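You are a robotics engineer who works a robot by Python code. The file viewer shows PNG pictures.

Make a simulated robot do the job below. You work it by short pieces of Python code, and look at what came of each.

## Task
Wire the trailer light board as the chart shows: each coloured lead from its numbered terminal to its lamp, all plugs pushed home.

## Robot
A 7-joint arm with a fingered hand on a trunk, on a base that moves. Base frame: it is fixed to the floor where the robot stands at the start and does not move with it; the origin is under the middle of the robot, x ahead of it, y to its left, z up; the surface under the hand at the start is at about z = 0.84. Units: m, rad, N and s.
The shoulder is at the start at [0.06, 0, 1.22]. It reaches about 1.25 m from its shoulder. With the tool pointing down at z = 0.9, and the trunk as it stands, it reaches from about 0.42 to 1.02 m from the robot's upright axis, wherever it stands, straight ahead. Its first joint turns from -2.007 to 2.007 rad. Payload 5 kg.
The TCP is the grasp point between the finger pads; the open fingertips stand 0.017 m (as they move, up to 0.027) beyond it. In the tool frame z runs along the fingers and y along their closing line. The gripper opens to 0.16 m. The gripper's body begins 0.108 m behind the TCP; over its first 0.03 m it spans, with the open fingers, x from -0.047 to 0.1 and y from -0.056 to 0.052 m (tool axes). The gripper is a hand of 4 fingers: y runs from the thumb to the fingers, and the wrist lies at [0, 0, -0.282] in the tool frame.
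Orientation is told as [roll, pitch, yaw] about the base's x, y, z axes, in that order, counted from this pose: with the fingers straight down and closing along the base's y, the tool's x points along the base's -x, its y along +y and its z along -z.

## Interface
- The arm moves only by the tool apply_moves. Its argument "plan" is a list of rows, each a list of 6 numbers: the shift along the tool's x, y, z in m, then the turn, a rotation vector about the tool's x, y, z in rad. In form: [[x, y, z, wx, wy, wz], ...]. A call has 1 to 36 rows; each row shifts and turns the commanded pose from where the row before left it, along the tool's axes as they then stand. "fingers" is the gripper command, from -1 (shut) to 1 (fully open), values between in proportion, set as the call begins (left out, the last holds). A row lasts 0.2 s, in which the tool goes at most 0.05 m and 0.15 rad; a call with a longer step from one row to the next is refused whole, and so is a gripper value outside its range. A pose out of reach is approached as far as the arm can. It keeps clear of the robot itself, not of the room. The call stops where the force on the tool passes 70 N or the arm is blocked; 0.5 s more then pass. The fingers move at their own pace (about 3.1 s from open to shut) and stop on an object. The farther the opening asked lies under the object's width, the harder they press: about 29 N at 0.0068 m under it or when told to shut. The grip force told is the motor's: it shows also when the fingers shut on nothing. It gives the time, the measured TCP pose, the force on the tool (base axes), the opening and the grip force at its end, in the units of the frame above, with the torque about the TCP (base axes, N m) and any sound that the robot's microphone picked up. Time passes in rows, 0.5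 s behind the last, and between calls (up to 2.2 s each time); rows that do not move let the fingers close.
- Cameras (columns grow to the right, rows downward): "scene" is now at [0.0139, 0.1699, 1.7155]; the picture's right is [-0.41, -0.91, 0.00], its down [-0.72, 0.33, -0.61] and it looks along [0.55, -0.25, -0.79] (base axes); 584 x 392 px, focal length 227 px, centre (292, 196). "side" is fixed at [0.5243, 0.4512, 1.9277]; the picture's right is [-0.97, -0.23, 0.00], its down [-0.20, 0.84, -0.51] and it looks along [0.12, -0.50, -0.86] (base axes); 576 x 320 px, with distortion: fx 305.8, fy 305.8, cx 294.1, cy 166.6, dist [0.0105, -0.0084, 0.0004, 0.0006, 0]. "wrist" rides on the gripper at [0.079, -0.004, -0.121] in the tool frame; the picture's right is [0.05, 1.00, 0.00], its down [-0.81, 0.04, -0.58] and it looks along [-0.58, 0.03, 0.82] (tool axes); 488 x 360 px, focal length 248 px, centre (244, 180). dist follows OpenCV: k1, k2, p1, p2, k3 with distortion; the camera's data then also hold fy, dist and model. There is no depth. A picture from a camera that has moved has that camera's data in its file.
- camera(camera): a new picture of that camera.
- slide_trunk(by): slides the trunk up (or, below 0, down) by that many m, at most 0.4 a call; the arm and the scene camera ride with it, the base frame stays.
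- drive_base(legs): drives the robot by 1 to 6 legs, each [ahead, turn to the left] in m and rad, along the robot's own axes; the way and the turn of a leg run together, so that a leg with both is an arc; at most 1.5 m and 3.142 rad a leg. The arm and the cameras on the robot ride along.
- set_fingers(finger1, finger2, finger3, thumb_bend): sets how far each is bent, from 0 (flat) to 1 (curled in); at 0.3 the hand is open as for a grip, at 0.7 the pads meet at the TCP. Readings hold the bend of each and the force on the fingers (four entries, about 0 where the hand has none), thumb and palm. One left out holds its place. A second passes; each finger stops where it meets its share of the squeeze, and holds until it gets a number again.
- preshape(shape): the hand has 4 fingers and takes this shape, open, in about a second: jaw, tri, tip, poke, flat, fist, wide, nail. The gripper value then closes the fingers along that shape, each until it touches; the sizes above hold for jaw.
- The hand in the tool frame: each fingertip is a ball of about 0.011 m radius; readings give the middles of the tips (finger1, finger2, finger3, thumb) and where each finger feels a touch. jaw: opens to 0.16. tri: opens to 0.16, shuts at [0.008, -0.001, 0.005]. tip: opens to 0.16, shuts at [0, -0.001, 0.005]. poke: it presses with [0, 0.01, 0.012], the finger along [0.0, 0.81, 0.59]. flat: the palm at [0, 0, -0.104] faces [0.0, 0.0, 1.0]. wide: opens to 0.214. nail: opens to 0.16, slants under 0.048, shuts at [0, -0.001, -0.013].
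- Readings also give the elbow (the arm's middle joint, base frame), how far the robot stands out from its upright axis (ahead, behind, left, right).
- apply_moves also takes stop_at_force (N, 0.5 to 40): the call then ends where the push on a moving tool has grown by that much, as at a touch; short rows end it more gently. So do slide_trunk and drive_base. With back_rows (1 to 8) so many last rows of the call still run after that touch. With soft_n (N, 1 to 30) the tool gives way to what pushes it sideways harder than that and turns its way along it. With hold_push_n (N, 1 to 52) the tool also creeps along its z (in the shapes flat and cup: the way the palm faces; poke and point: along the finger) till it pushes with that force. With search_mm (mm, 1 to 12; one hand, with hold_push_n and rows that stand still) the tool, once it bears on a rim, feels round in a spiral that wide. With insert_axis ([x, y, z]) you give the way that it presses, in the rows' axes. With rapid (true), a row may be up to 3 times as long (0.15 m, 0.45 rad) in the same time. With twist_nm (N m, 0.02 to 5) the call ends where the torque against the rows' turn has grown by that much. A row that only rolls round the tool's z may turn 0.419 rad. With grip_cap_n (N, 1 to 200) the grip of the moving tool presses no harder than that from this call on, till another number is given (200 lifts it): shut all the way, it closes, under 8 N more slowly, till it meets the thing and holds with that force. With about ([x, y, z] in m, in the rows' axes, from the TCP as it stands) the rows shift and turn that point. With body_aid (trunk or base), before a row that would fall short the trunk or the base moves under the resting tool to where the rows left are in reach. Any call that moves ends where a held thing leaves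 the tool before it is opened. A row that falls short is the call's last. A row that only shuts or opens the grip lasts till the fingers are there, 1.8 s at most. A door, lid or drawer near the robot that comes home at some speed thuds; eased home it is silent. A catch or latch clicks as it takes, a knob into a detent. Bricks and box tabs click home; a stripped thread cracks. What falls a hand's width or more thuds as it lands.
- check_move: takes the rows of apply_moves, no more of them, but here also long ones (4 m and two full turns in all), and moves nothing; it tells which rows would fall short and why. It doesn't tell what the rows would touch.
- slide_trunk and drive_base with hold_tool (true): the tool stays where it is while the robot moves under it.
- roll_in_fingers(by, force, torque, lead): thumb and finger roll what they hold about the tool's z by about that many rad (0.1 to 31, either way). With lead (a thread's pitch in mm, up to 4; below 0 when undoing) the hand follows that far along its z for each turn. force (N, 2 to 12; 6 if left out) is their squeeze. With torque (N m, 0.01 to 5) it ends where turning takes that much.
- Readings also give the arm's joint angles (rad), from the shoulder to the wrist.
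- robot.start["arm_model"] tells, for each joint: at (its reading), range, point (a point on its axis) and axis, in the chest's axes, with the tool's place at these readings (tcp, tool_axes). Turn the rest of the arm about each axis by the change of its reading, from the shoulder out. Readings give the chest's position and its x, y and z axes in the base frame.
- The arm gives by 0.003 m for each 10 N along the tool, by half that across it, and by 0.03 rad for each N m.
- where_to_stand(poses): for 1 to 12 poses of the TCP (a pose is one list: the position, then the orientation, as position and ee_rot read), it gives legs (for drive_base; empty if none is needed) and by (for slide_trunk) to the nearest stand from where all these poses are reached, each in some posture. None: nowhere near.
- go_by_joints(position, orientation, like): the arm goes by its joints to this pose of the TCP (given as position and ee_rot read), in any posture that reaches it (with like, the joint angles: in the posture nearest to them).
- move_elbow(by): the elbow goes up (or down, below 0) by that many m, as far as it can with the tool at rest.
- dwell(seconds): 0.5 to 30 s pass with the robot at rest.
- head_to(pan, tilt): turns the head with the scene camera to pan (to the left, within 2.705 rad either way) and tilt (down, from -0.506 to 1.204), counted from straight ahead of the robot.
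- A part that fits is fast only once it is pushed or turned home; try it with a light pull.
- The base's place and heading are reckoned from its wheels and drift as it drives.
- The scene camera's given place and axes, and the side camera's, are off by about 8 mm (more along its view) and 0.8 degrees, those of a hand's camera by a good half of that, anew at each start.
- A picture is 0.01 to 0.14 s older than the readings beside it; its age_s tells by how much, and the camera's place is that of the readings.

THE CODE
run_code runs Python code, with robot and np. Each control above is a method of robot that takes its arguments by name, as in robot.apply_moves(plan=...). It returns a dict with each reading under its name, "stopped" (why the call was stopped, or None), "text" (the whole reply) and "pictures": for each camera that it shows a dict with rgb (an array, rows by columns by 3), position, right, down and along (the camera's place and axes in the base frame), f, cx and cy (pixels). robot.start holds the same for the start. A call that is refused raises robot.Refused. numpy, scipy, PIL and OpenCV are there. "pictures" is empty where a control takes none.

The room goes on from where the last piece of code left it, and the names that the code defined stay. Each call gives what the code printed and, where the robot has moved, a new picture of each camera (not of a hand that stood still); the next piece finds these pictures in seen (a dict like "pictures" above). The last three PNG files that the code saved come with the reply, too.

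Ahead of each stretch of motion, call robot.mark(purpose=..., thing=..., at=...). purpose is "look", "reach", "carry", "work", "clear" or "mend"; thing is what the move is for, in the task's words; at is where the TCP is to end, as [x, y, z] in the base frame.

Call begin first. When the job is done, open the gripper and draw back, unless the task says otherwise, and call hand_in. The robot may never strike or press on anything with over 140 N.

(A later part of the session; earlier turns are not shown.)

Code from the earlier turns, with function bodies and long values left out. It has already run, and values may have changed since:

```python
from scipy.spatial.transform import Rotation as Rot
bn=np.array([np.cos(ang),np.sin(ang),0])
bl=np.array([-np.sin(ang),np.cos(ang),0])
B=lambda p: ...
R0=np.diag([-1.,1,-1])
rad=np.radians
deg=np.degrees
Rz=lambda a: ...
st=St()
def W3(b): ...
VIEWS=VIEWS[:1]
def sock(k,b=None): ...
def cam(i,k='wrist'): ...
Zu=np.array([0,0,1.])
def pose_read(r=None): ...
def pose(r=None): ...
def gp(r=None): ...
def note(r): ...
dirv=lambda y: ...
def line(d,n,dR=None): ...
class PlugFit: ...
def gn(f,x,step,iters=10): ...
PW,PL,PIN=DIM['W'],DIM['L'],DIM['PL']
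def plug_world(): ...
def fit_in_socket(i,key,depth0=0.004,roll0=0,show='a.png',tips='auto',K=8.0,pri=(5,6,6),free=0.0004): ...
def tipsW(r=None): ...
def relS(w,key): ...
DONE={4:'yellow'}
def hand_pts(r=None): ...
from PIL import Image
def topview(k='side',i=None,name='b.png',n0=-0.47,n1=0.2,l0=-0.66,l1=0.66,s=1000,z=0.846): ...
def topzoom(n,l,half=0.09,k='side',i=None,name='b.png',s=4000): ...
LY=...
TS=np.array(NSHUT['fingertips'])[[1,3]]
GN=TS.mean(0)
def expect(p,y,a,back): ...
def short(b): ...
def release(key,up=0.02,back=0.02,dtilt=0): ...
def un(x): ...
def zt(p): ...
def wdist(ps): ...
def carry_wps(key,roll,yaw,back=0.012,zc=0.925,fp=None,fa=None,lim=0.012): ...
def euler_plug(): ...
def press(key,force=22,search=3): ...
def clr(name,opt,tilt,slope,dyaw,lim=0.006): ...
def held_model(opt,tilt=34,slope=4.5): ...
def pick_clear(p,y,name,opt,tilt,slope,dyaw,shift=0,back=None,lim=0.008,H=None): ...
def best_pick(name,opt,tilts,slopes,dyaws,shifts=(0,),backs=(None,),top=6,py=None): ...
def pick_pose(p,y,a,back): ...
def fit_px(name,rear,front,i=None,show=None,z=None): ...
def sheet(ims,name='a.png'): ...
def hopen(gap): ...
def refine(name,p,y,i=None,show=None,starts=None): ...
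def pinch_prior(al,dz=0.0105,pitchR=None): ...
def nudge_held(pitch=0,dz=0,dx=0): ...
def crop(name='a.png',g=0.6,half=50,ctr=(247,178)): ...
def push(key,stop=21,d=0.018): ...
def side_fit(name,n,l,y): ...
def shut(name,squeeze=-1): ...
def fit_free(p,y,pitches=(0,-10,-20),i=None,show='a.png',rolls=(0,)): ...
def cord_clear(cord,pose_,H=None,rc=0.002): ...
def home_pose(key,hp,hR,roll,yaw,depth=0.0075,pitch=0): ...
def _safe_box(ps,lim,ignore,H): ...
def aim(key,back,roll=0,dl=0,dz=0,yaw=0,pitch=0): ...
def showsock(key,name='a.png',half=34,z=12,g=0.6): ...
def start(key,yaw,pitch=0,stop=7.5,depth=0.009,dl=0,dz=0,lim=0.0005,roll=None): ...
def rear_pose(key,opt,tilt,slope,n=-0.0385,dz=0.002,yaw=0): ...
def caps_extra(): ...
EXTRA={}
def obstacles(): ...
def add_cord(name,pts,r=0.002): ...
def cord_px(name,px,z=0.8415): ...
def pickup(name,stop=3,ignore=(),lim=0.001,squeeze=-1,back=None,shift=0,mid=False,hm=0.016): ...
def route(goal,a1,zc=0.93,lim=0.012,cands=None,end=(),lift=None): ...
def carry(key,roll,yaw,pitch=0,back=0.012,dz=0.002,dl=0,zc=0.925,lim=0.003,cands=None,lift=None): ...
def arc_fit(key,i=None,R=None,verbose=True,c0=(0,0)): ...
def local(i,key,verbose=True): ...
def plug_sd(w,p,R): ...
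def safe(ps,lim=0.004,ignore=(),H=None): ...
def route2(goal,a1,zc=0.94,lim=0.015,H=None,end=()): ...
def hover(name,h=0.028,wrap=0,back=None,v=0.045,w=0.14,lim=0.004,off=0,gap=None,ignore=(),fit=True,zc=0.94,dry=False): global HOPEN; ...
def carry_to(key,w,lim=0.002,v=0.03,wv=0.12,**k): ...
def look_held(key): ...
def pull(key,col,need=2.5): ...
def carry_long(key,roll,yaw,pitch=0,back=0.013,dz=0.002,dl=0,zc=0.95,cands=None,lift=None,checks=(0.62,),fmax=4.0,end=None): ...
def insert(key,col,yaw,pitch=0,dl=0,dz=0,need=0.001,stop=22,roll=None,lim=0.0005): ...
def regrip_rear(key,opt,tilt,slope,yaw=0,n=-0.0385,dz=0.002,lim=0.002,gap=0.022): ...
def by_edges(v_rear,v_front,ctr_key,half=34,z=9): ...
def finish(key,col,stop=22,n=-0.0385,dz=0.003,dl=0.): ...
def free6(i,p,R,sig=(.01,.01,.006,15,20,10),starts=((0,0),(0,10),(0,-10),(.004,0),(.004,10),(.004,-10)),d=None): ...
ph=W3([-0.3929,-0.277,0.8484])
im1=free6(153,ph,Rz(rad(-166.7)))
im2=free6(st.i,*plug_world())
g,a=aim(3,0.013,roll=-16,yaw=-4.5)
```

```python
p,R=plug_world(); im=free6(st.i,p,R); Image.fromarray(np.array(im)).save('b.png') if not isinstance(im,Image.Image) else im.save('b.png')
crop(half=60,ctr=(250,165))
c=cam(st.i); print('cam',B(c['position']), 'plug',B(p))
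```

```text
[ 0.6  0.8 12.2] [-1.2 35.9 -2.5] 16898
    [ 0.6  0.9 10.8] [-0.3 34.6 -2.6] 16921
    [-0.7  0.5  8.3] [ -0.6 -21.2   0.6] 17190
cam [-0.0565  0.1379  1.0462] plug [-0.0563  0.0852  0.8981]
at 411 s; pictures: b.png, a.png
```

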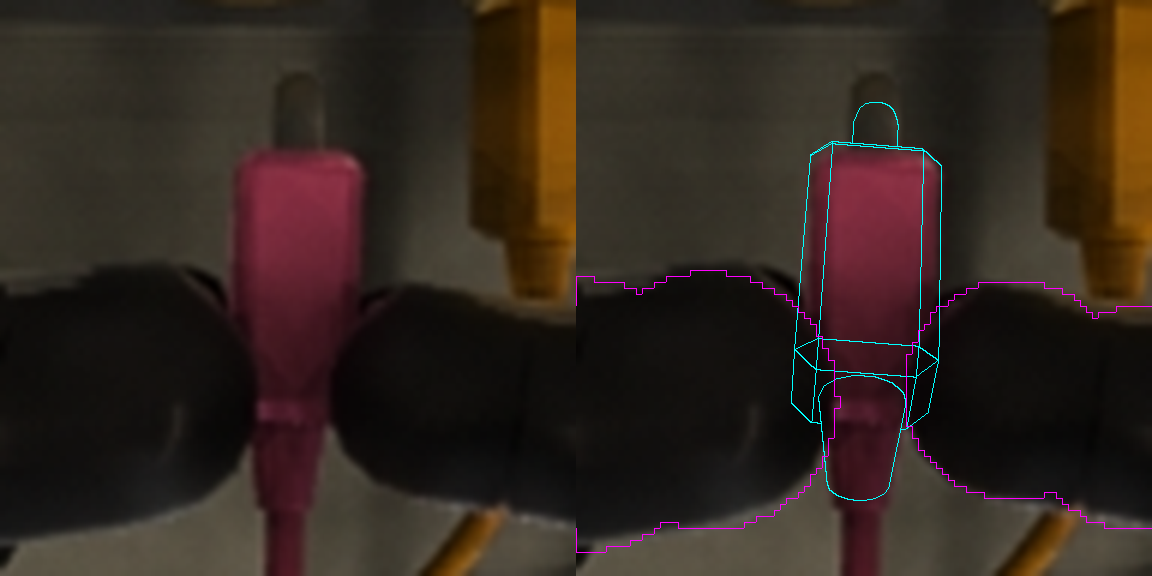

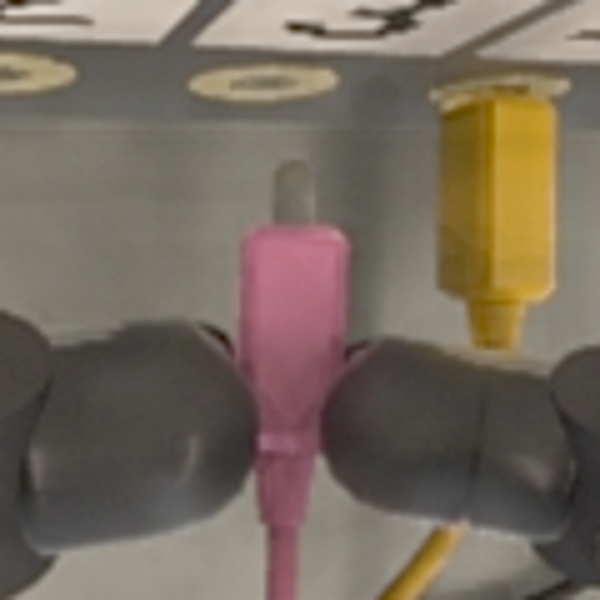

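```python
st.soff=bl*0.0005
start(3,-4.5,roll=-16,dz=0.0003)
```

```text
[157] t 413.3 stop stopped in row 10: the force on the tool changed by as much as was asked; the commanded pose now lies on the row's line, as far along as the tool got | G [ 0.7524 -0.1092  0.8936] B [-0.0191  0.0854  0.8936] angerr [ 0.07 -0.2  -0.02] read-cam [-0.4  1.2  1.3] F [-1.8, -0.3, 1.4] M [-0.01, -0.02, 0.03] gap 0.1302 gf 22.4 ff [0.0, 23.6, 0.0, 0.0, 22.1, 0.0]
    q [-0.38, 0.813, -0.435, 2.136, 0.593, -0.286, 1.26] elb [0.4285, 0.1284, 1.5309]
    ['touch: [-, [0.0002, 0.0061, -0.0108], -, [-0.0027, -0.0072, -0.0114]]', "stopped in row 10: the force on the tool changed by as much as was asked; the commanded pose now lies on the row's line, as far along as the tool got"]
   arc: too few points 7
   socket offset from 0 neighbours [0. 0.]
pin tip from 3: n 3.0 l 0.4 z -1.0 mm; roll,pitch,yaw [-15.9  -0.2  -4.5]
at 413 s; pictures: scene, wrist, side, a.png
```

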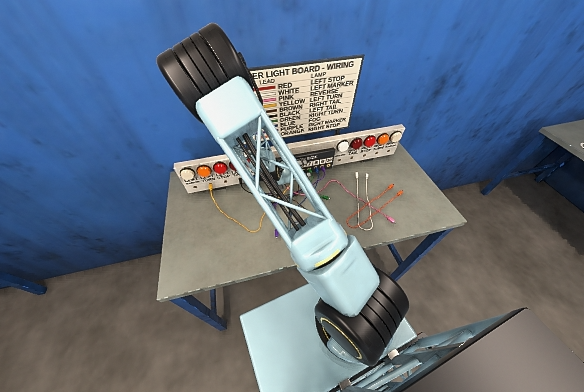

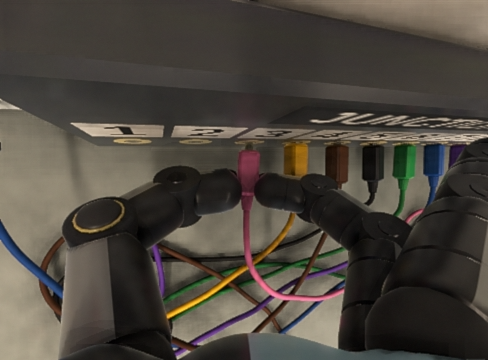

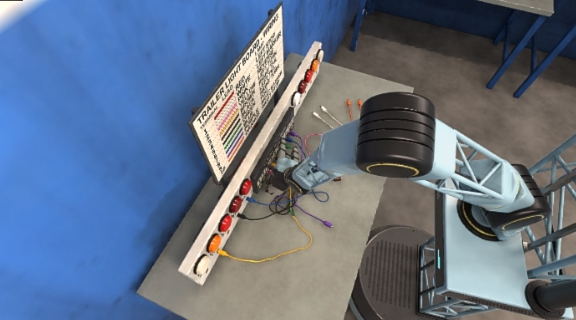

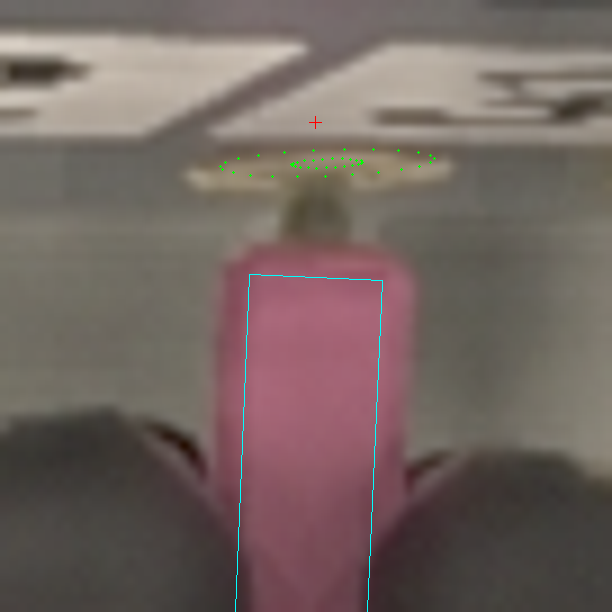

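```python
st.soff=bl*0.0005
regrip_rear(3,'B',40,24,yaw=-1.5,dz=0.005,lim=0.001)
```

```text
[158] t 416.0 stop None | G [ 0.7104 -0.1007  0.8995] B [-0.0619  0.0866  0.8995] angerr [ 0.14  0.44 -0.13] read-cam [-0.1  2.1  0.7] F [0.4, -0.1, 0.6] M [-0.01, -0.01, 0.01] gap 0.0228 gf 0.0 ff [0.0, 0.1, 0.1, 0.0, 0.1, 0.1]
    q [-0.527, 0.902, -0.531, 2.18, 0.682, -0.436, 1.222] elb [0.4294, 0.1923, 1.4963]
   arc: too few points 6
   socket offset from 0 neighbours [0. 0.]
   tips [[-41.3, -19.6, 15.2], [-39.0, 22.1, -4.6]]
at 416 s; pictures: scene, wrist, side, a.png
```

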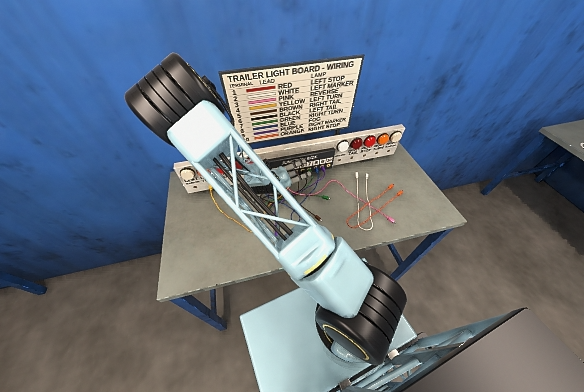

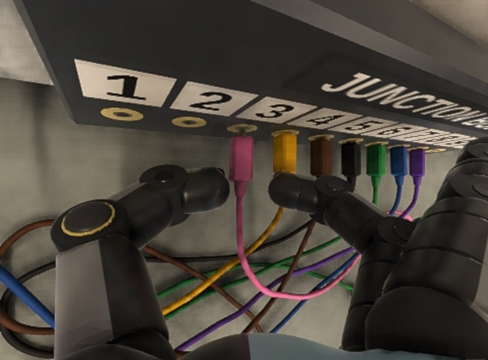

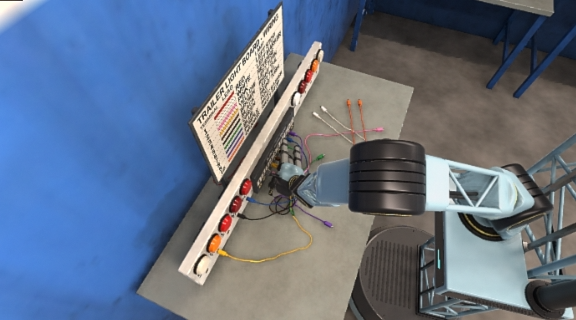

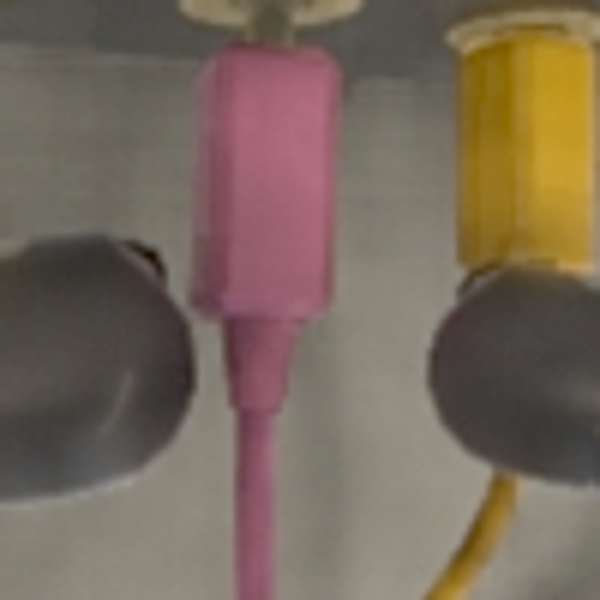

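```python
st.soff=bl*0.0005
p,R=fit_in_socket(st.i,3,depth0=0.003,roll0=-16,pri=(8,6,6))
print('boot root',relS(p-R[:,0]*(PL/2+0.003),3), 'tips mid',relS(tipsW()[[1,3]].mean(0),3))
c=cam(st.i); print(relS(np.array(c['position']),3))
```

```text
3: pin in by 1.8 of 9.5 mm; off l,z [ 0.1 -0.1] roll,pitch,yaw [-14.4   4.6  -6.7] cost 8470
boot root [[-37.8   5.    2.9]] tips mid [[-40.1   1.3   5.3]]
[[-42.8  74.2 134.4]]
at 416 s; pictures: a.png
```

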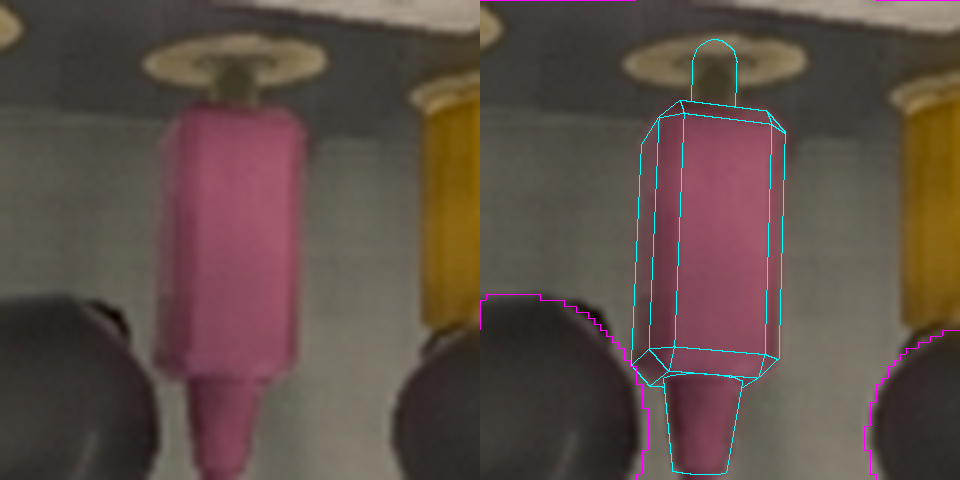

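```python
finish(3,'pink',dl=0.0008)
```

```text
trim mm [ 1.4  2.  -2.7]
   squeeze 29.1 [0.07, 0.74, 0.1, 0.58]
[159] t 418.2 stop None | G [ 0.714  -0.0987  0.8981] B [-0.0587  0.0891  0.8981] angerr [ 0.1   0.43 -0.13] read-cam [-1.2  2.1 -0.6] F [-0.8, 0.0, -0.2] M [-0.02, -0.01, 0.01] gap 0.1311 gf 22.6 ff [0.0, 22.2, 0.0, 0.0, 23.1, 0.0]
    q [-0.532, 0.909, -0.532, 2.171, 0.691, -0.431, 1.218] elb [0.4326, 0.1915, 1.4915]
    ['mean force: [-0.32, 0.08, -0.17]', 'touch: [-, [0.0038, 0.0051, -0.0067], -, [0.0025, -0.0083, -0.0071]]']
[160] t 420.1 stop stopped in row 7: the force on the tool changed by as much as was asked; the commanded pose now lies on the row's line, as far along as the tool got | G [ 0.7172 -0.099   0.8968] B [-0.0555  0.0894  0.8968] angerr [-0.13  0.3  -0.01] read-cam [-2.4  0.3  1.3] F [-6.0, 0.3, 0.7] M [0.0, -0.12, 0.05] gap 0.1306 gf 26.3 ff [0.1, 26.1, 0.0, 0.0, 26.2, 0.0]
    q [-0.529, 0.915, -0.531, 2.164, 0.695, -0.436, 1.215] elb [0.4308, 0.1889, 1.4924]
    ['touch: [-, [0.0037, 0.0053, -0.009], -, [0.0017, -0.008, -0.0077]]', "stopped in row 7: the force on the tool changed by as much as was asked; the commanded pose now lies on the row's line, as far along as the tool got"]
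   moved n,l,z mm [ 3.2  0.3 -1.4] NO SNAP
Traceback (most recent call last):
  File "code202", line 1, in <module>
    finish(3,'pink',dl=0.0008)
    ~~~~~~^^^^^^^^^^^^^^^^^^^^
  File "code187", line 7, in finish
    if not push(key,stop,0.02): raise SystemExit
                                ^^^^^^^^^^^^^^^^
SystemExit
at 420 s; pictures: scene, wrist, side, a.png
```

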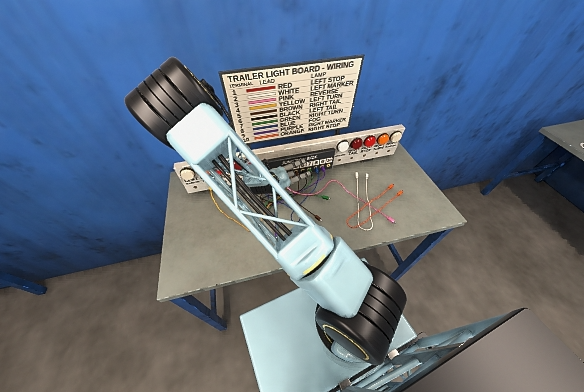

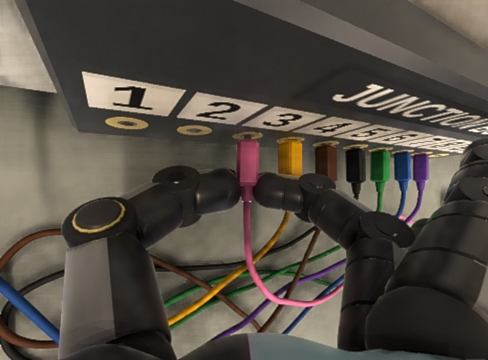

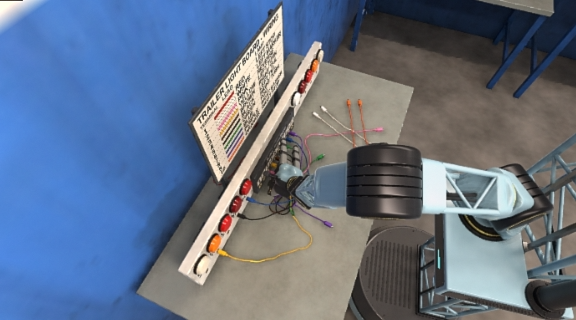

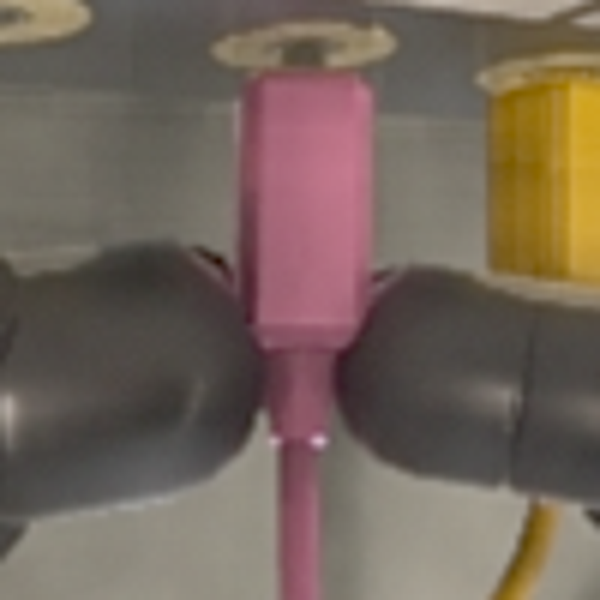

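```python
st.soff=bl*0.0005
for pri in ((8,6,6),(8,2,6)):
    p,R=fit_in_socket(st.i,3,depth0=0.005,roll0=-16,pri=pri)
    print('boot root',relS(p-R[:,0]*(PL/2+0.003),3), 'tips mid',relS(tipsW()[[1,3]].mean(0),3))
pt,Rt=pose(); 
for t in st.r['touch']:
    try: print(relS(pt+Rt@np.array(t,float),3))
    except Exception as e: pass
c=cam(st.i); print(relS(np.array(c['position']),3))
for j,r in enumerate(st.log):
    if 'snap' in r['text']:
        print(j, r['force'], r['grasp_force'], r['touch'], [l for l in r['text'].split('\n') if 'snap' in l or 'stopped' in l][-1][:80])
print(st.r['text'])
```

```text
3: pin in by 6.6 of 9.5 mm; off l,z [ 0.2 -0. ] roll,pitch,yaw [-13.3  -3.    0.4] cost 7528
boot root [[-33.4   0.4  -1.8]] tips mid [[-33.4   5.5   1.9]]
3: pin in by 6.3 of 9.5 mm; off l,z [ 0.2 -0. ] roll,pitch,yaw [-13.5  -1.4  -0.3] cost 7406
boot root [[-33.7   0.9  -0.8]] tips mid [[-33.4   5.5   1.9]]
[[-28.7  -2.5   5. ]]
[[-28.5   8.2  -3.1]]
[[-36.9  77.5 131.3]]
39 [-23.4, 5.2, 1.3] 16.9 [None, [0.0011, 0.008, 0.0057], None, [0.003, -0.0033, 0.0067]] heard: snap
71 [-6.8, 2.6, 2.9] 28.9 [None, [0.0017, 0.0061, -0.0041], None, [0.0037, -0.0068, -0.0038]] stopped in row 10: the force on the tool changed by as much as was asked; the co
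79 [-2.1, 0.2, 1.4] 25.3 [None, [0.002, 0.0048, -0.0034], [-0.0379, 0.1263, -0.013], [-0.0004, -0.0082, -0.0036]] stopped in row 3: it sank and bears again, or is held from two sides; the comman
88 [-3.8, 1.2, 3.1] 25.1 [[0.0373, 0.1228, -0.0082], [-0.0031, 0.0052, -0.0029], None, [0.0003, -0.0083, -0.0029]] stopped in row 9: the force on the tool changed by as much as was asked; the com
104 [-8.7, 3.9, 2.0] 13.2 [None, [-0.0039, 0.0042, -0.0055], None, [-0.0025, -0.009, -0.006]] stopped in row 8: the force on the tool changed by as much as was asked; the com
115 [-3.3, -0.7, 1.6] 27.7 [None, [0.0032, 0.0057, -0.0009], None, [0.001, -0.0064, -0.0012]] stopped in row 8: the force on the tool changed by as much as was asked; the com
126 [-6.2, 3.1, 3.5] 13.6 [None, [-0.0043, 0.0053, -0.0067], None, [-0.0007, -0.0083, -0.0064]] stopped in row 9: the force on the tool changed by as much as was asked; the com
139 [-7.5, -0.9, 0.4] 13.3 [None, [-0.0019, 0.0059, -0.0071], None, [-0.0036, -0.0078, -0.0056]] stopped in row 8: the force on the tool changed by as much as was asked; the com
149 [-4.7, 0.1, 3.8] 26.0 [None, [-0.0012, 0.007, -0.0089], None, [-0.001, -0.0061, -0.008]] stopped in row 8: the force on the tool changed by as much as was asked; the com
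t: 420.1
position: [0.7214, -0.1066, 0.8903]
ee_rot: [0.599, 0.618, -3.017]
force: [-6.0, 0.3, 0.7]
moment: [0.0, -0.12, 0.05]
finger_gap: 0.1306
grasp_force: 26.3
shape: fingers
bend: [0.01, 0.74, 0.01, 0.87]
finger forces: [0.1, 26.1, 0.0, 0.0, 26.2, 0.0]
fingertips: [[0.0299, 0.1259, -0.0161], [-0.0001, 0.0122, -0.0128], [-0.0296, 0.1232, -0.0143], [0.0003, -0.018, -0.0132]]
touch: [-, [0.0037, 0.0053, -0.009], -, [0.0017, -0.008, -0.0077]]
joint angles: [-0.529, 0.915, -0.531, 2.164, 0.695, -0.436, 1.215]
elbow: [0.4308, 0.1889, 1.4924]
joints allow a turn about the tool's z of: [3.316, -4.538]
trunk travel left (down, up): [-0.572, 0.418]
robot x, y, heading: [0.0027, 0.0031, 0.003]
stands out: [0.743, 0.31, 0.35, 0.35]
chest position: [0.0003, 0.0003, 1.2159]
chest axes: [[1.0, 0.0, 0.0002], [0.0, 1.0, -0.0001], [-0.0002, 0.0001, 1.0]]
head pan, tilt: [-0.424, 0.916]
stopped in row 7: the force on the tool changed by as much as was asked; the commanded pose now lies on the row's line, as far along as the tool got
at 420 s; pictures: a.png
```

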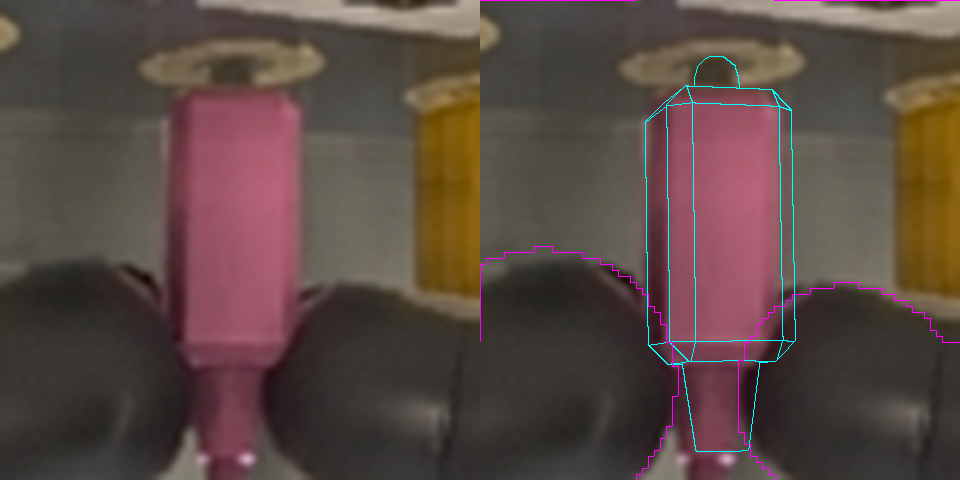

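```python
for j,key in ((71,'LTURN'),(79,5),(88,6),(104,'LTAIL'),(115,7),(126,'FOG'),(139,8),(149,9),(len(st.log)-1,3)):
    r=st.log[j]; R=Rot.from_euler('xyz',r['ee_rot']).as_matrix()@R0; p=np.array(r['position'])
    m=p+R@((np.array(r['touch'][1])+np.array(r['touch'][3]))/2); F=np.array(r['force'])
    r0=st.log[j-1]; R_=Rot.from_euler('xyz',r0['ee_rot']).as_matrix()@R0; p_=np.array(r0['position'])
    print(key,relS(m,key),'F n,l,z',np.round([F@bn,F@bl,F[2]],1),'moved',((p+R@GN-p_-R_@GN)@bn*1e3).round(1), r['text'].split('stopped in ')[-1][:7])
```

```text
LTURN [[-26.2   0.2  -4.1]] F n,l,z [-7.1  1.4  2.9] moved 11.1 row 10:
5 [[-16.6  -2.2   4.4]] F n,l,z [-2.1 -0.2  1.4] moved 11.3 row 3: 
6 [[-11.2   0.8   4.3]] F n,l,z [-3.9  0.5  3.1] moved 10.5 row 9: 
LTAIL [[-25.7  -1.2  -1.6]] F n,l,z [-9.2  2.4  2. ] moved 9.0 row 8: 
7 [[-14.3  -0.2   4.3]] F n,l,z [-3.1 -1.3  1.6] moved 11.2 row 8: 
FOG [[-27.6   0.1  -0.5]] F n,l,z [-6.6  2.   3.5] moved 6.0 row 9: 
8 [[-26.7   1.2   1. ]] F n,l,z [-7.2 -2.2  0.4] moved 6.0 row 8: 
9 [[-28.2  -0.1   2. ]] F n,l,z [-4.6 -0.7  3.8] moved 5.3 row 8: 
3 [[-31.    2.8   2.3]] F n,l,z [-6.  -0.7  0.7] moved 2.3 row 7:
at 420 s; pictures: none, as the robot has not moved
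```

```python
robot.mark(purpose='work',thing=st.thing+': push it home',at=[float(x) for x in pose()[0]+bn*0.004-bl*0.0022-Zu*0.0015])
g0=gp(); rows=line(-bl*0.0022-Zu*0.0015,2)+line(bn*0.016,7)+[[0.]*6]
r=robot.apply_moves(plan=rows,stop_at_force=20); note(r); dd=gp()-g0; print((np.array([dd@bn,dd@bl,dd[2]])*1e3).round(1),'snap' in r['text']); crop()
if 'snap' in r['text']: pull(3,'pink',need=0.5)
```

```text
[161] t 422.5 stop stopped in row 9: the force on the tool changed by as much as was asked; the commanded pose now lies on the row's line, as far along as the tool got | G [ 0.7205 -0.1013  0.8947] B [-0.0519  0.0878  0.8947] angerr [0.   0.26 0.23] read-cam [-1.2  0.6  1.7] F [-6.8, 2.0, 0.7] M [0.0, -0.1, 0.1] gap 0.1306 gf 26.7 ff [0.1, 26.5, 0.1, 0.1, 26.8, 0.0]
    q [-0.517, 0.916, -0.524, 2.157, 0.688, -0.438, 1.211] elb [0.4339, 0.1898, 1.49]
    ['touch: [-, [0.0028, 0.0048, -0.0091], -, [0.0018, -0.0084, -0.0083]]', 'heard: snap', "stopped in row 9: the force on the tool changed by as much as was asked; the commanded pose now lies on the row's line, as far along as the tool got"]
[ 3.6 -1.7 -2. ] True
[162] t 423.3 stop None | G [ 0.7185 -0.1003  0.8961] B [-0.054   0.0883  0.8961] angerr [-0.04  0.19  0.1 ] read-cam [-0.4  1.7  0.5] F [4.6, -1.1, 0.2] M [0.03, 0.06, 0.01] gap 0.1305 gf 21.4 ff [0.0, 21.6, 0.1, 0.0, 21.5, 0.0]
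    q [-0.52, 0.915, -0.525, 2.161, 0.693, -0.438, 1.21] elb [0.4343, 0.1913, 1.4897]
    ['mean force: [4.26, -1.37, 0.39]', 'touch: [-, [0.003, 0.0049, -0.0083], -, [0.0037, -0.0085, -0.0086]]']
   pull N 4.7 hand came back mm 2.1
at 423 s; pictures: scene, wrist, side, a.png
```

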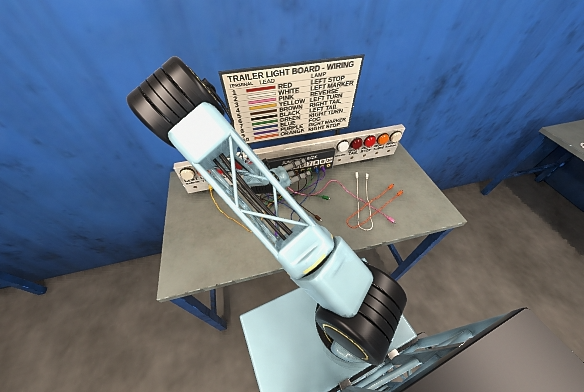

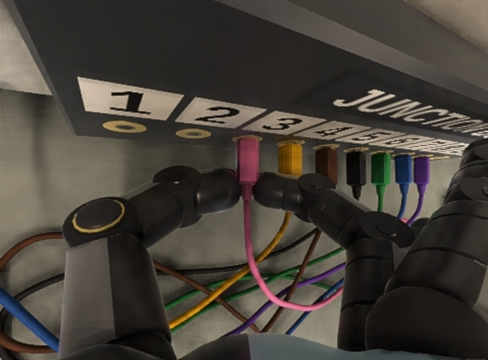

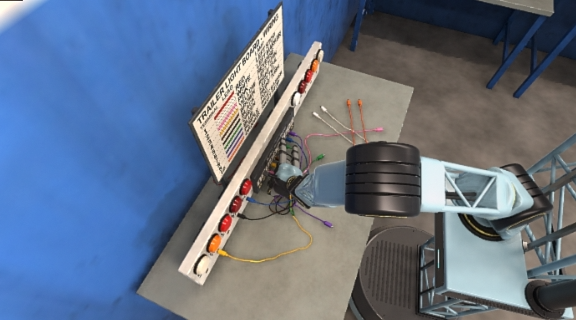

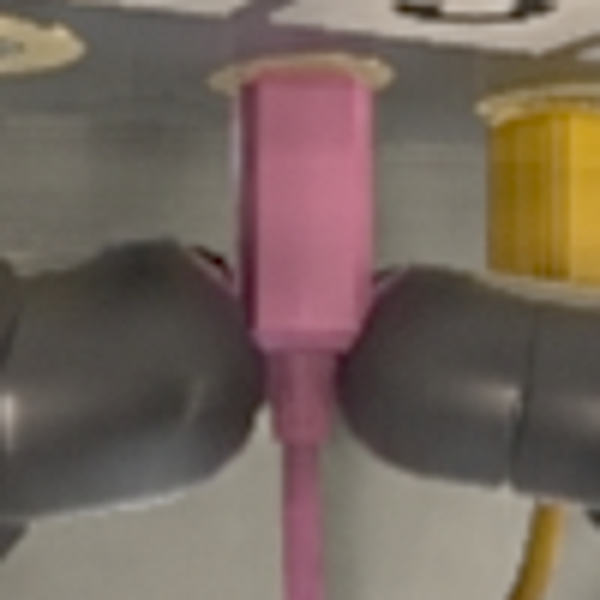

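```python
topzoom(-0.23,-0.31,half=0.2,s=2000)
Image.fromarray(cam(st.i,'scene')['rgb']).crop((290,130,450,250)).resize((1120,840),Image.BICUBIC).save('c.png')
for k in LY: print(k,B(LY[k][0]).round(3),round(LY[k][1]))
```

```text
green1 [-0.181 -0.088  0.846] -133
brown1 [-0.279 -0.013  0.845] -143
purple1 [-0.315  0.181  0.845] -192
white1 [-0.079 -0.299  0.847] -30
white2 [-0.101 -0.346  0.847] -37
orange1 [-0.197 -0.427  0.847] -80
orange2 [-0.245 -0.448  0.847] -82
pink1 [-0.371 -0.325  0.846] -162
at 423 s; pictures: b.png, c.png
```

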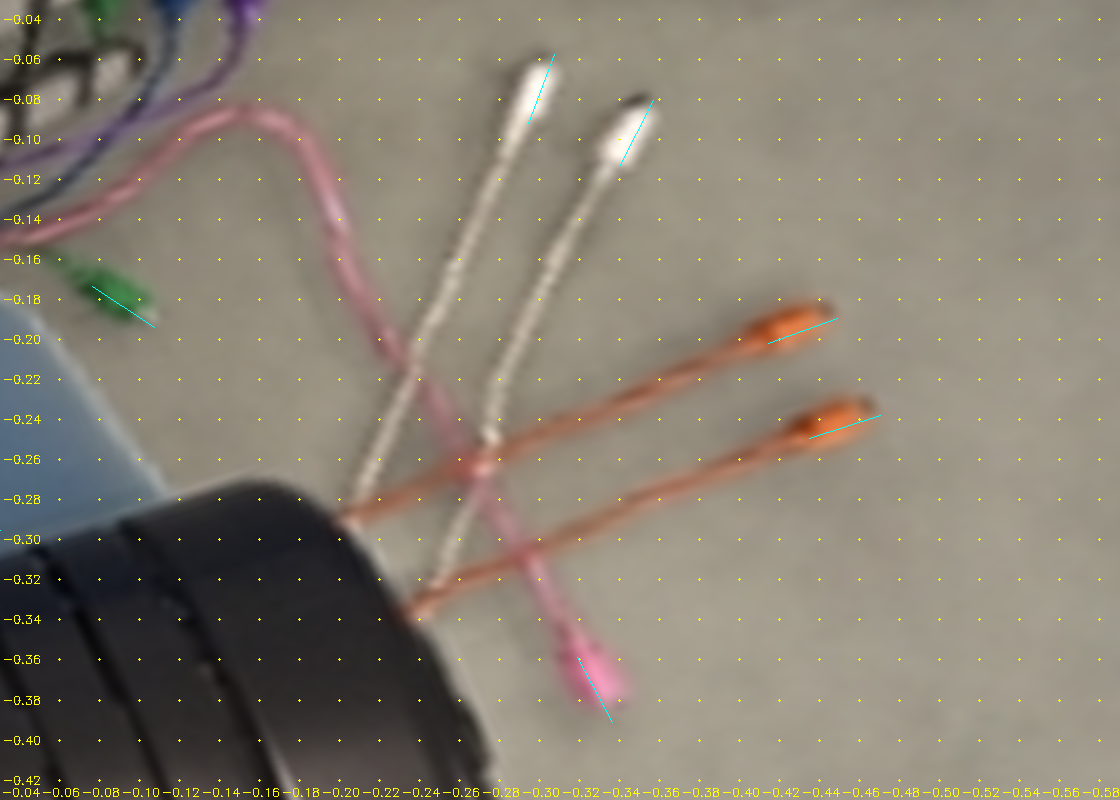

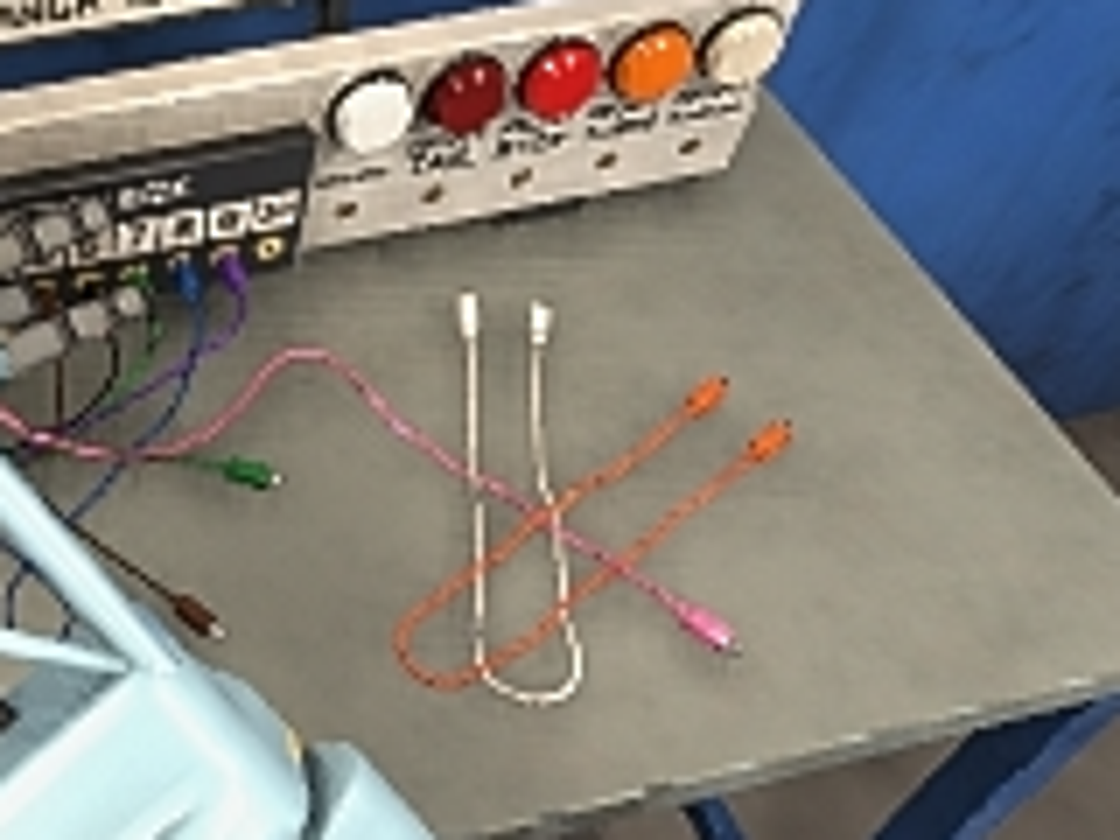

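```python
def touch_mid(key):
    r=st.r; t=(np.array(r['touch'][1],float)+np.array(r['touch'][3],float))/2
    m=np.mean([p+R@t for p,R in (pose(),pose_read(r))],0)-sock(key)-st.soff
    return np.array([m@bn,m@bl,m[2]])
def finish(key,col,stop=22,n=-0.0385,dz=0.002,dl=0.):
    ey=pose()[1]@(TS[0]-TS[1]); ey/=np.linalg.norm(ey); up=np.cross(bn,ey); up*=np.sign(up[2])/np.linalg.norm(up)
    d=sock(key)+st.soff+bn*n+up*dz+bl*dl-ey*0.0012-gp(); print('   trim mm',(np.array([d@bn,d@bl,d[2]])*1e3).round(1))
    if np.linalg.norm(d)>0.008: raise SystemExit
    r=robot.apply_moves(plan=(line(d,1) if np.linalg.norm(d)>0.0015 else [])+[[0.]*6]*3,fingers=-1); print('   squeeze',r['grasp_force'],r['bend']); r=robot.set_fingers(finger1=0,finger3=0); note(r)
    if r['grasp_force']<6 or r['touch'][1] is None or r['touch'][3] is None: crop(); raise SystemExit
    m=touch_mid(key); c=-np.clip(m[1:]-[0,0.0005],-0.003,0.003)*0.8; print('   pinch at',(m*1e3).round(1),'centring',(c*1e3).round(1))
    g0=gp(); rows=line(bl*c[0]+Zu*c[1]+bn*0.0015,1)+line(bn*0.0175,7)+[[0.]*6]
    r=robot.apply_moves(plan=rows,stop_at_force=stop); note(r); dd=gp()-g0; ok='snap' in r['text']
    print('   moved n,l,z mm',(np.array([dd@bn,dd@bl,dd[2]])*1e3).round(1),'SNAP' if ok else 'NO SNAP'); crop()
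    if not ok: print('   pinch at',(touch_mid(key)*1e3).round(1)); raise SystemExit
    pull(key,col,need=0.5)
best_pick('white1','B',(34,38,42),(4.5,6.5),(-10,0,10,20),top=10)
```

```text
(0.0055, 34, 6.5, 20, 0, None, {'f2-white2': 5.5})
(0.0053, 34, 6.5, -10, 0, None, {'f2-white2': 5.3})
(0.0052, 38, 6.5, -10, 0, None, {'f3-table': 7.6, 'f2-white2': 5.2})
(0.0051, 42, 6.5, -10, 0, None, {'f3-table': 5.7, 'f2-white2': 5.1})
(0.005, 38, 6.5, 20, 0, None, {'f3-table': 7.6, 'f2-white2': 5.0})
(0.0047, 34, 6.5, 10, 0, None, {'f2-white2': 4.7})
(0.0045, 42, 6.5, 20, 0, None, {'f3-table': 5.7, 'f2-white2': 4.5})
(0.0044, 34, 6.5, 0, 0, None, {'f2-white2': 4.4})
(0.0044, 38, 6.5, 10, 0, None, {'f3-table': 7.6, 'f2-white2': 4.4})
(0.0041, 38, 6.5, 0, 0, None, {'f3-table': 7.6, 'f2-white2': 4.1})
at 423 s; pictures: none, as the robot has not moved
```

```python
release(3,up=0.025,back=0.025); HOPEN=hand_pts(); print(st.r['finger_gap'])
st.thing="white lead's first plug"; st.pick=dict(opt='B',tilt=34,slope=6.5,dyaw=0)
hover('white1',zc=0.945,gap=0.021)
```

```text
[163] t 426.1 stop None | G [ 0.69   -0.0967  0.9225] B [-0.0828  0.087   0.9225] angerr [-0.03  0.36  0.14] read-cam [ 0.4  0.8 -0.1] F [-0.2, 0.0, 0.1] M [-0.01, 0.0, -0.01] gap 0.0245 gf 0.1 ff [0.0, 0.0, 0.0, 0.0, 0.1, 0.0]
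    q [-0.55, 0.843, -0.539, 2.239, 0.695, -0.45, 1.196] elb [0.4095, 0.1866, 1.5186]
0.0245
tool yaw -192.0 -> -211.0
via (0.5, 0.5, 0) wrist dist 0.489 {}
[164] t 428.9 stop None | G [ 0.6194 -0.4736  0.881 ] B [-0.0879 -0.2964  0.881 ] angerr [ 0.04 -0.38 -0.35] read-cam [-1.7  0.9  0.8] F [0.4, 0.2, 0.2] M [-0.02, -0.02, 0.01] gap 0.0203 gf 0.0 ff [0.0, 0.1, 0.0, 0.0, 0.0, 0.0]
    q [0.534, 0.829, -0.171, 2.012, -0.028, -0.305, 1.51] elb [0.3989, -0.2093, 1.5231]
    ['mean force: [-0.22, -0.22, -0.59]']
white1 B [-0.0814 -0.3003  0.8473] yaw -29.1 cost 6440 moved mm [-2.4 -1.3  0. ]
at 429 s; pictures: scene, wrist, side, a.png
```

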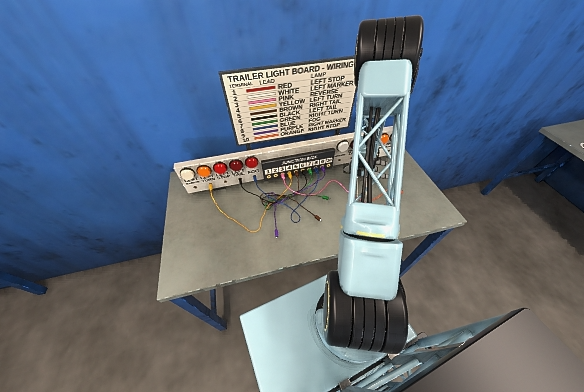

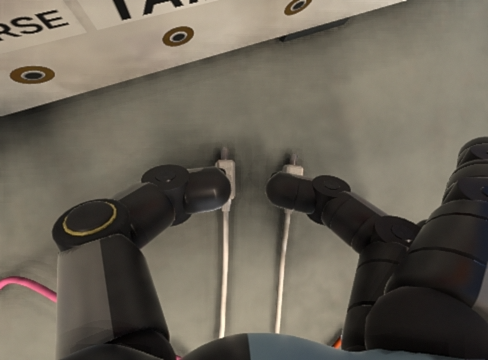

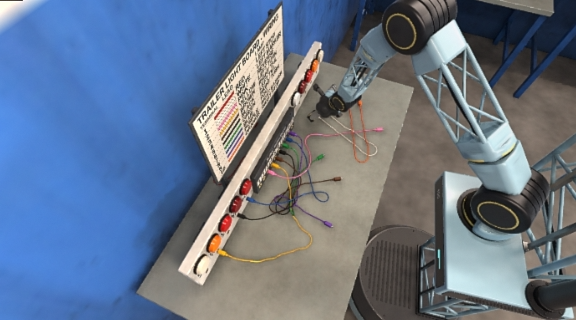

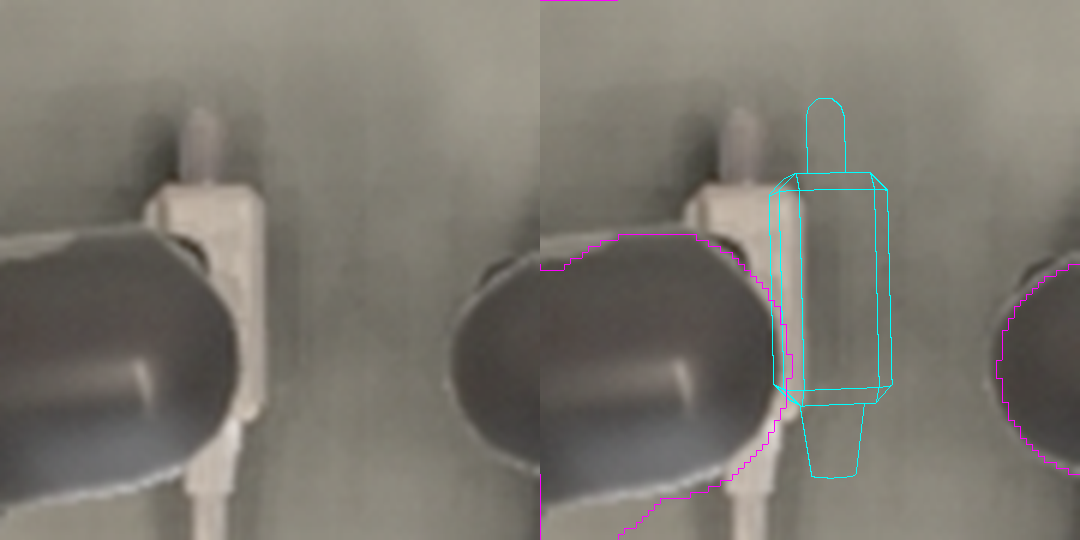

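```python
p,y=LY['white1']; a=refine('white1',p+0.0096*dirv(y+90)-0.0015*dirv(y),y,show='a.png')
p,y=LY['white2']; b=refine('white2',p+0.008*dirv(y+90)-0.003*dirv(y),y,show='b.png')
best_pick('white1','B',(34,),(4.5,6.5),(-10,0,10,20),top=10)
```

```text
white1 B [-0.0796 -0.29    0.8473] yaw -29.1 cost 6237 moved mm [ 1.8 10.3  0. ]
white2 B [-0.0984 -0.3359  0.8473] yaw -43.4 cost 4577 moved mm [ 2.6 10.1  0. ]
(0.005, 34, 6.5, -10, 0, None, {'f2-white2': 5.0})
(0.0047, 34, 6.5, 20, 0, None, {'f2-white2': 4.7})
(0.0036, 34, 6.5, 10, 0, None, {'f2-white2': 3.6})
(0.0033, 34, 4.5, -10, 0, None, {'f3-table': 7.7, 'f2-white2': 3.3})
(0.0032, 34, 6.5, 0, 0, None, {'f2-white2': 3.2})
(0.003, 34, 4.5, 20, 0, None, {'f3-table': 7.7, 'f2-white2': 3.0})
(0.0018, 34, 4.5, 10, 0, None, {'f3-table': 7.7, 'f2-white2': 1.8})
(0.0013, 34, 4.5, 0, 0, None, {'f3-table': 7.7, 'f2-white2': 1.3})
at 429 s; pictures: a.png, b.png
```

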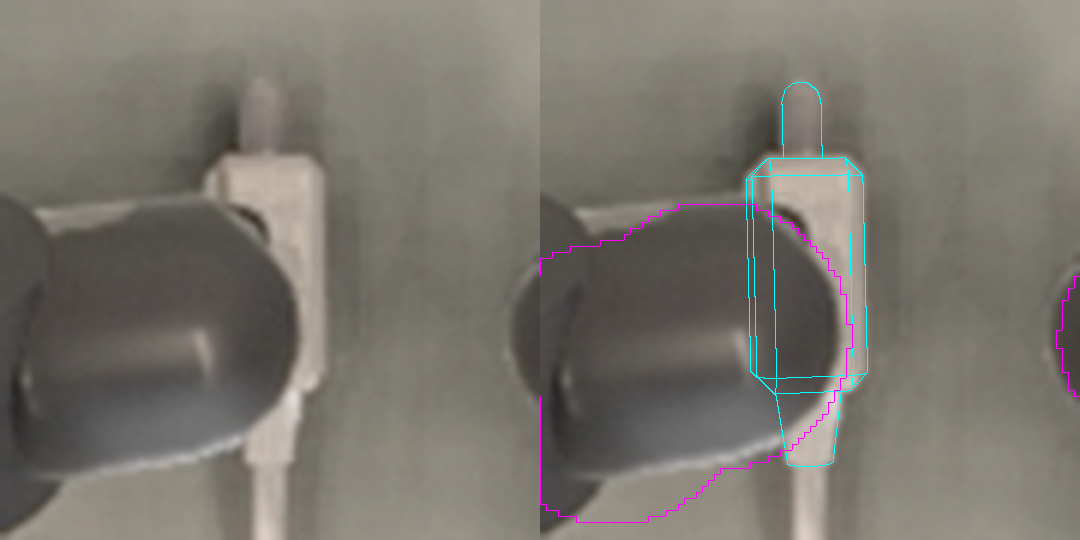

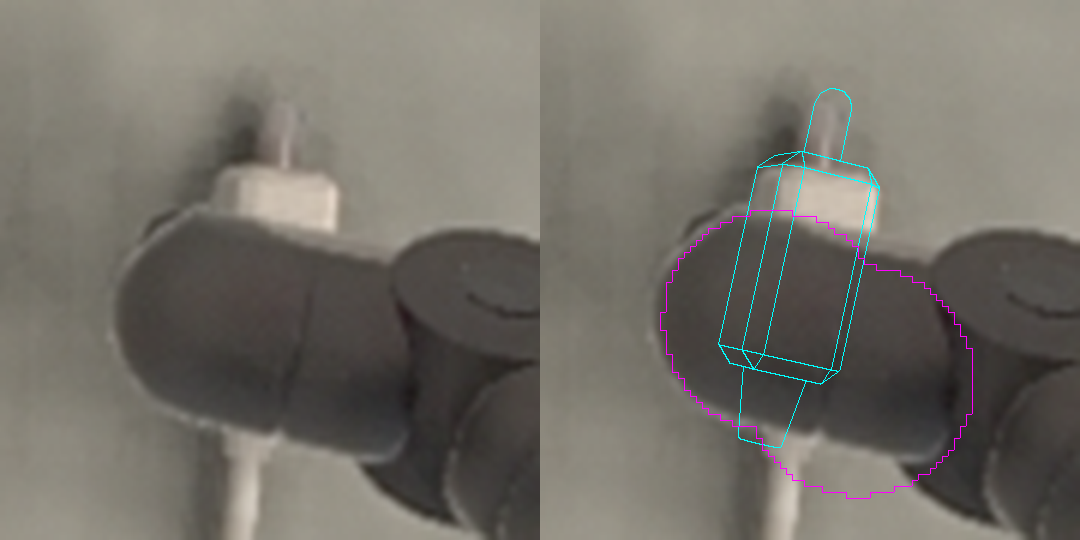

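```python
p,y=LY['white2']; LY['white2']=(p-0.0015*dirv(y)-0.001*dirv(y+90),-36.)
pickup('white1',back=0.0085)
```

```text
[165] t 431.6 stop stopped in row 9: the force on the tool changed by as much as was asked; the commanded pose now lies on the row's line, as far along as the tool got | G [ 0.6211 -0.4631  0.8573] B [-0.088  -0.2858  0.8573] angerr [ 0.19 -0.02 -0.02] read-cam [-0.9  1.3 -2.7] F [-0.8, 0.0, 1.2] M [0.02, 0.01, -0.03] gap 0.0208 gf 0.0 ff [0.0, 0.0, 0.0, 0.0, 0.9, 0.1]
    q [0.529, 0.871, -0.162, 2.005, -0.023, -0.335, 1.497] elb [0.4117, -0.2117, 1.5077]
    ['touch: [-, -, -, [-0.0074, -0.0241, -0.0028]]', "stopped in row 9: the force on the tool changed by as much as was asked; the commanded pose now lies on the row's line, as far along as the tool got"]
   tip heights mm [56.4 20.4 23.8 14.4] touch z [None, None, None, 0.8413] zt 0.8407 off along,across mm -0.8 1.2
[166] t 433.8 stop None | G [ 0.6212 -0.4628  0.8579] B [-0.088  -0.2854  0.8579] angerr [ 0.17 -0.02 -0.03] read-cam [ 0.   1.2 -1.1] F [-0.3, 0.6, 2.2] M [0.04, 0.03, -0.02] gap 0.1281 gf 24.3 ff [0.0, 24.4, 0.0, 0.0, 23.9, 0.1]
    q [0.527, 0.871, -0.162, 2.007, -0.023, -0.335, 1.497] elb [0.4089, -0.2122, 1.5058]
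    ['mean force: [0.01, 0.74, 1.85]', 'touch: [-, [0.0001, 0.0051, -0.0056], -, [-0.0033, -0.0081, -0.0054]]']
   tips [-0.0005, 0.0116, -0.0118] [-0.0004, -0.0171, -0.0146] behind centre mm 10.0
held: shift mm [-1.7  0.   0.3] rot [ 0.4 -0.7  0.4] cost 34006 [34688, 39274, 35147, 39579, 36073] tips mid in plug mm [-8.7  1.2  9.7]
   plug roll,pitch,yaw [ -5.9  -0.7 -28.7] pinch square to -29.1
at 434 s; pictures: scene, wrist, side, a.png
```

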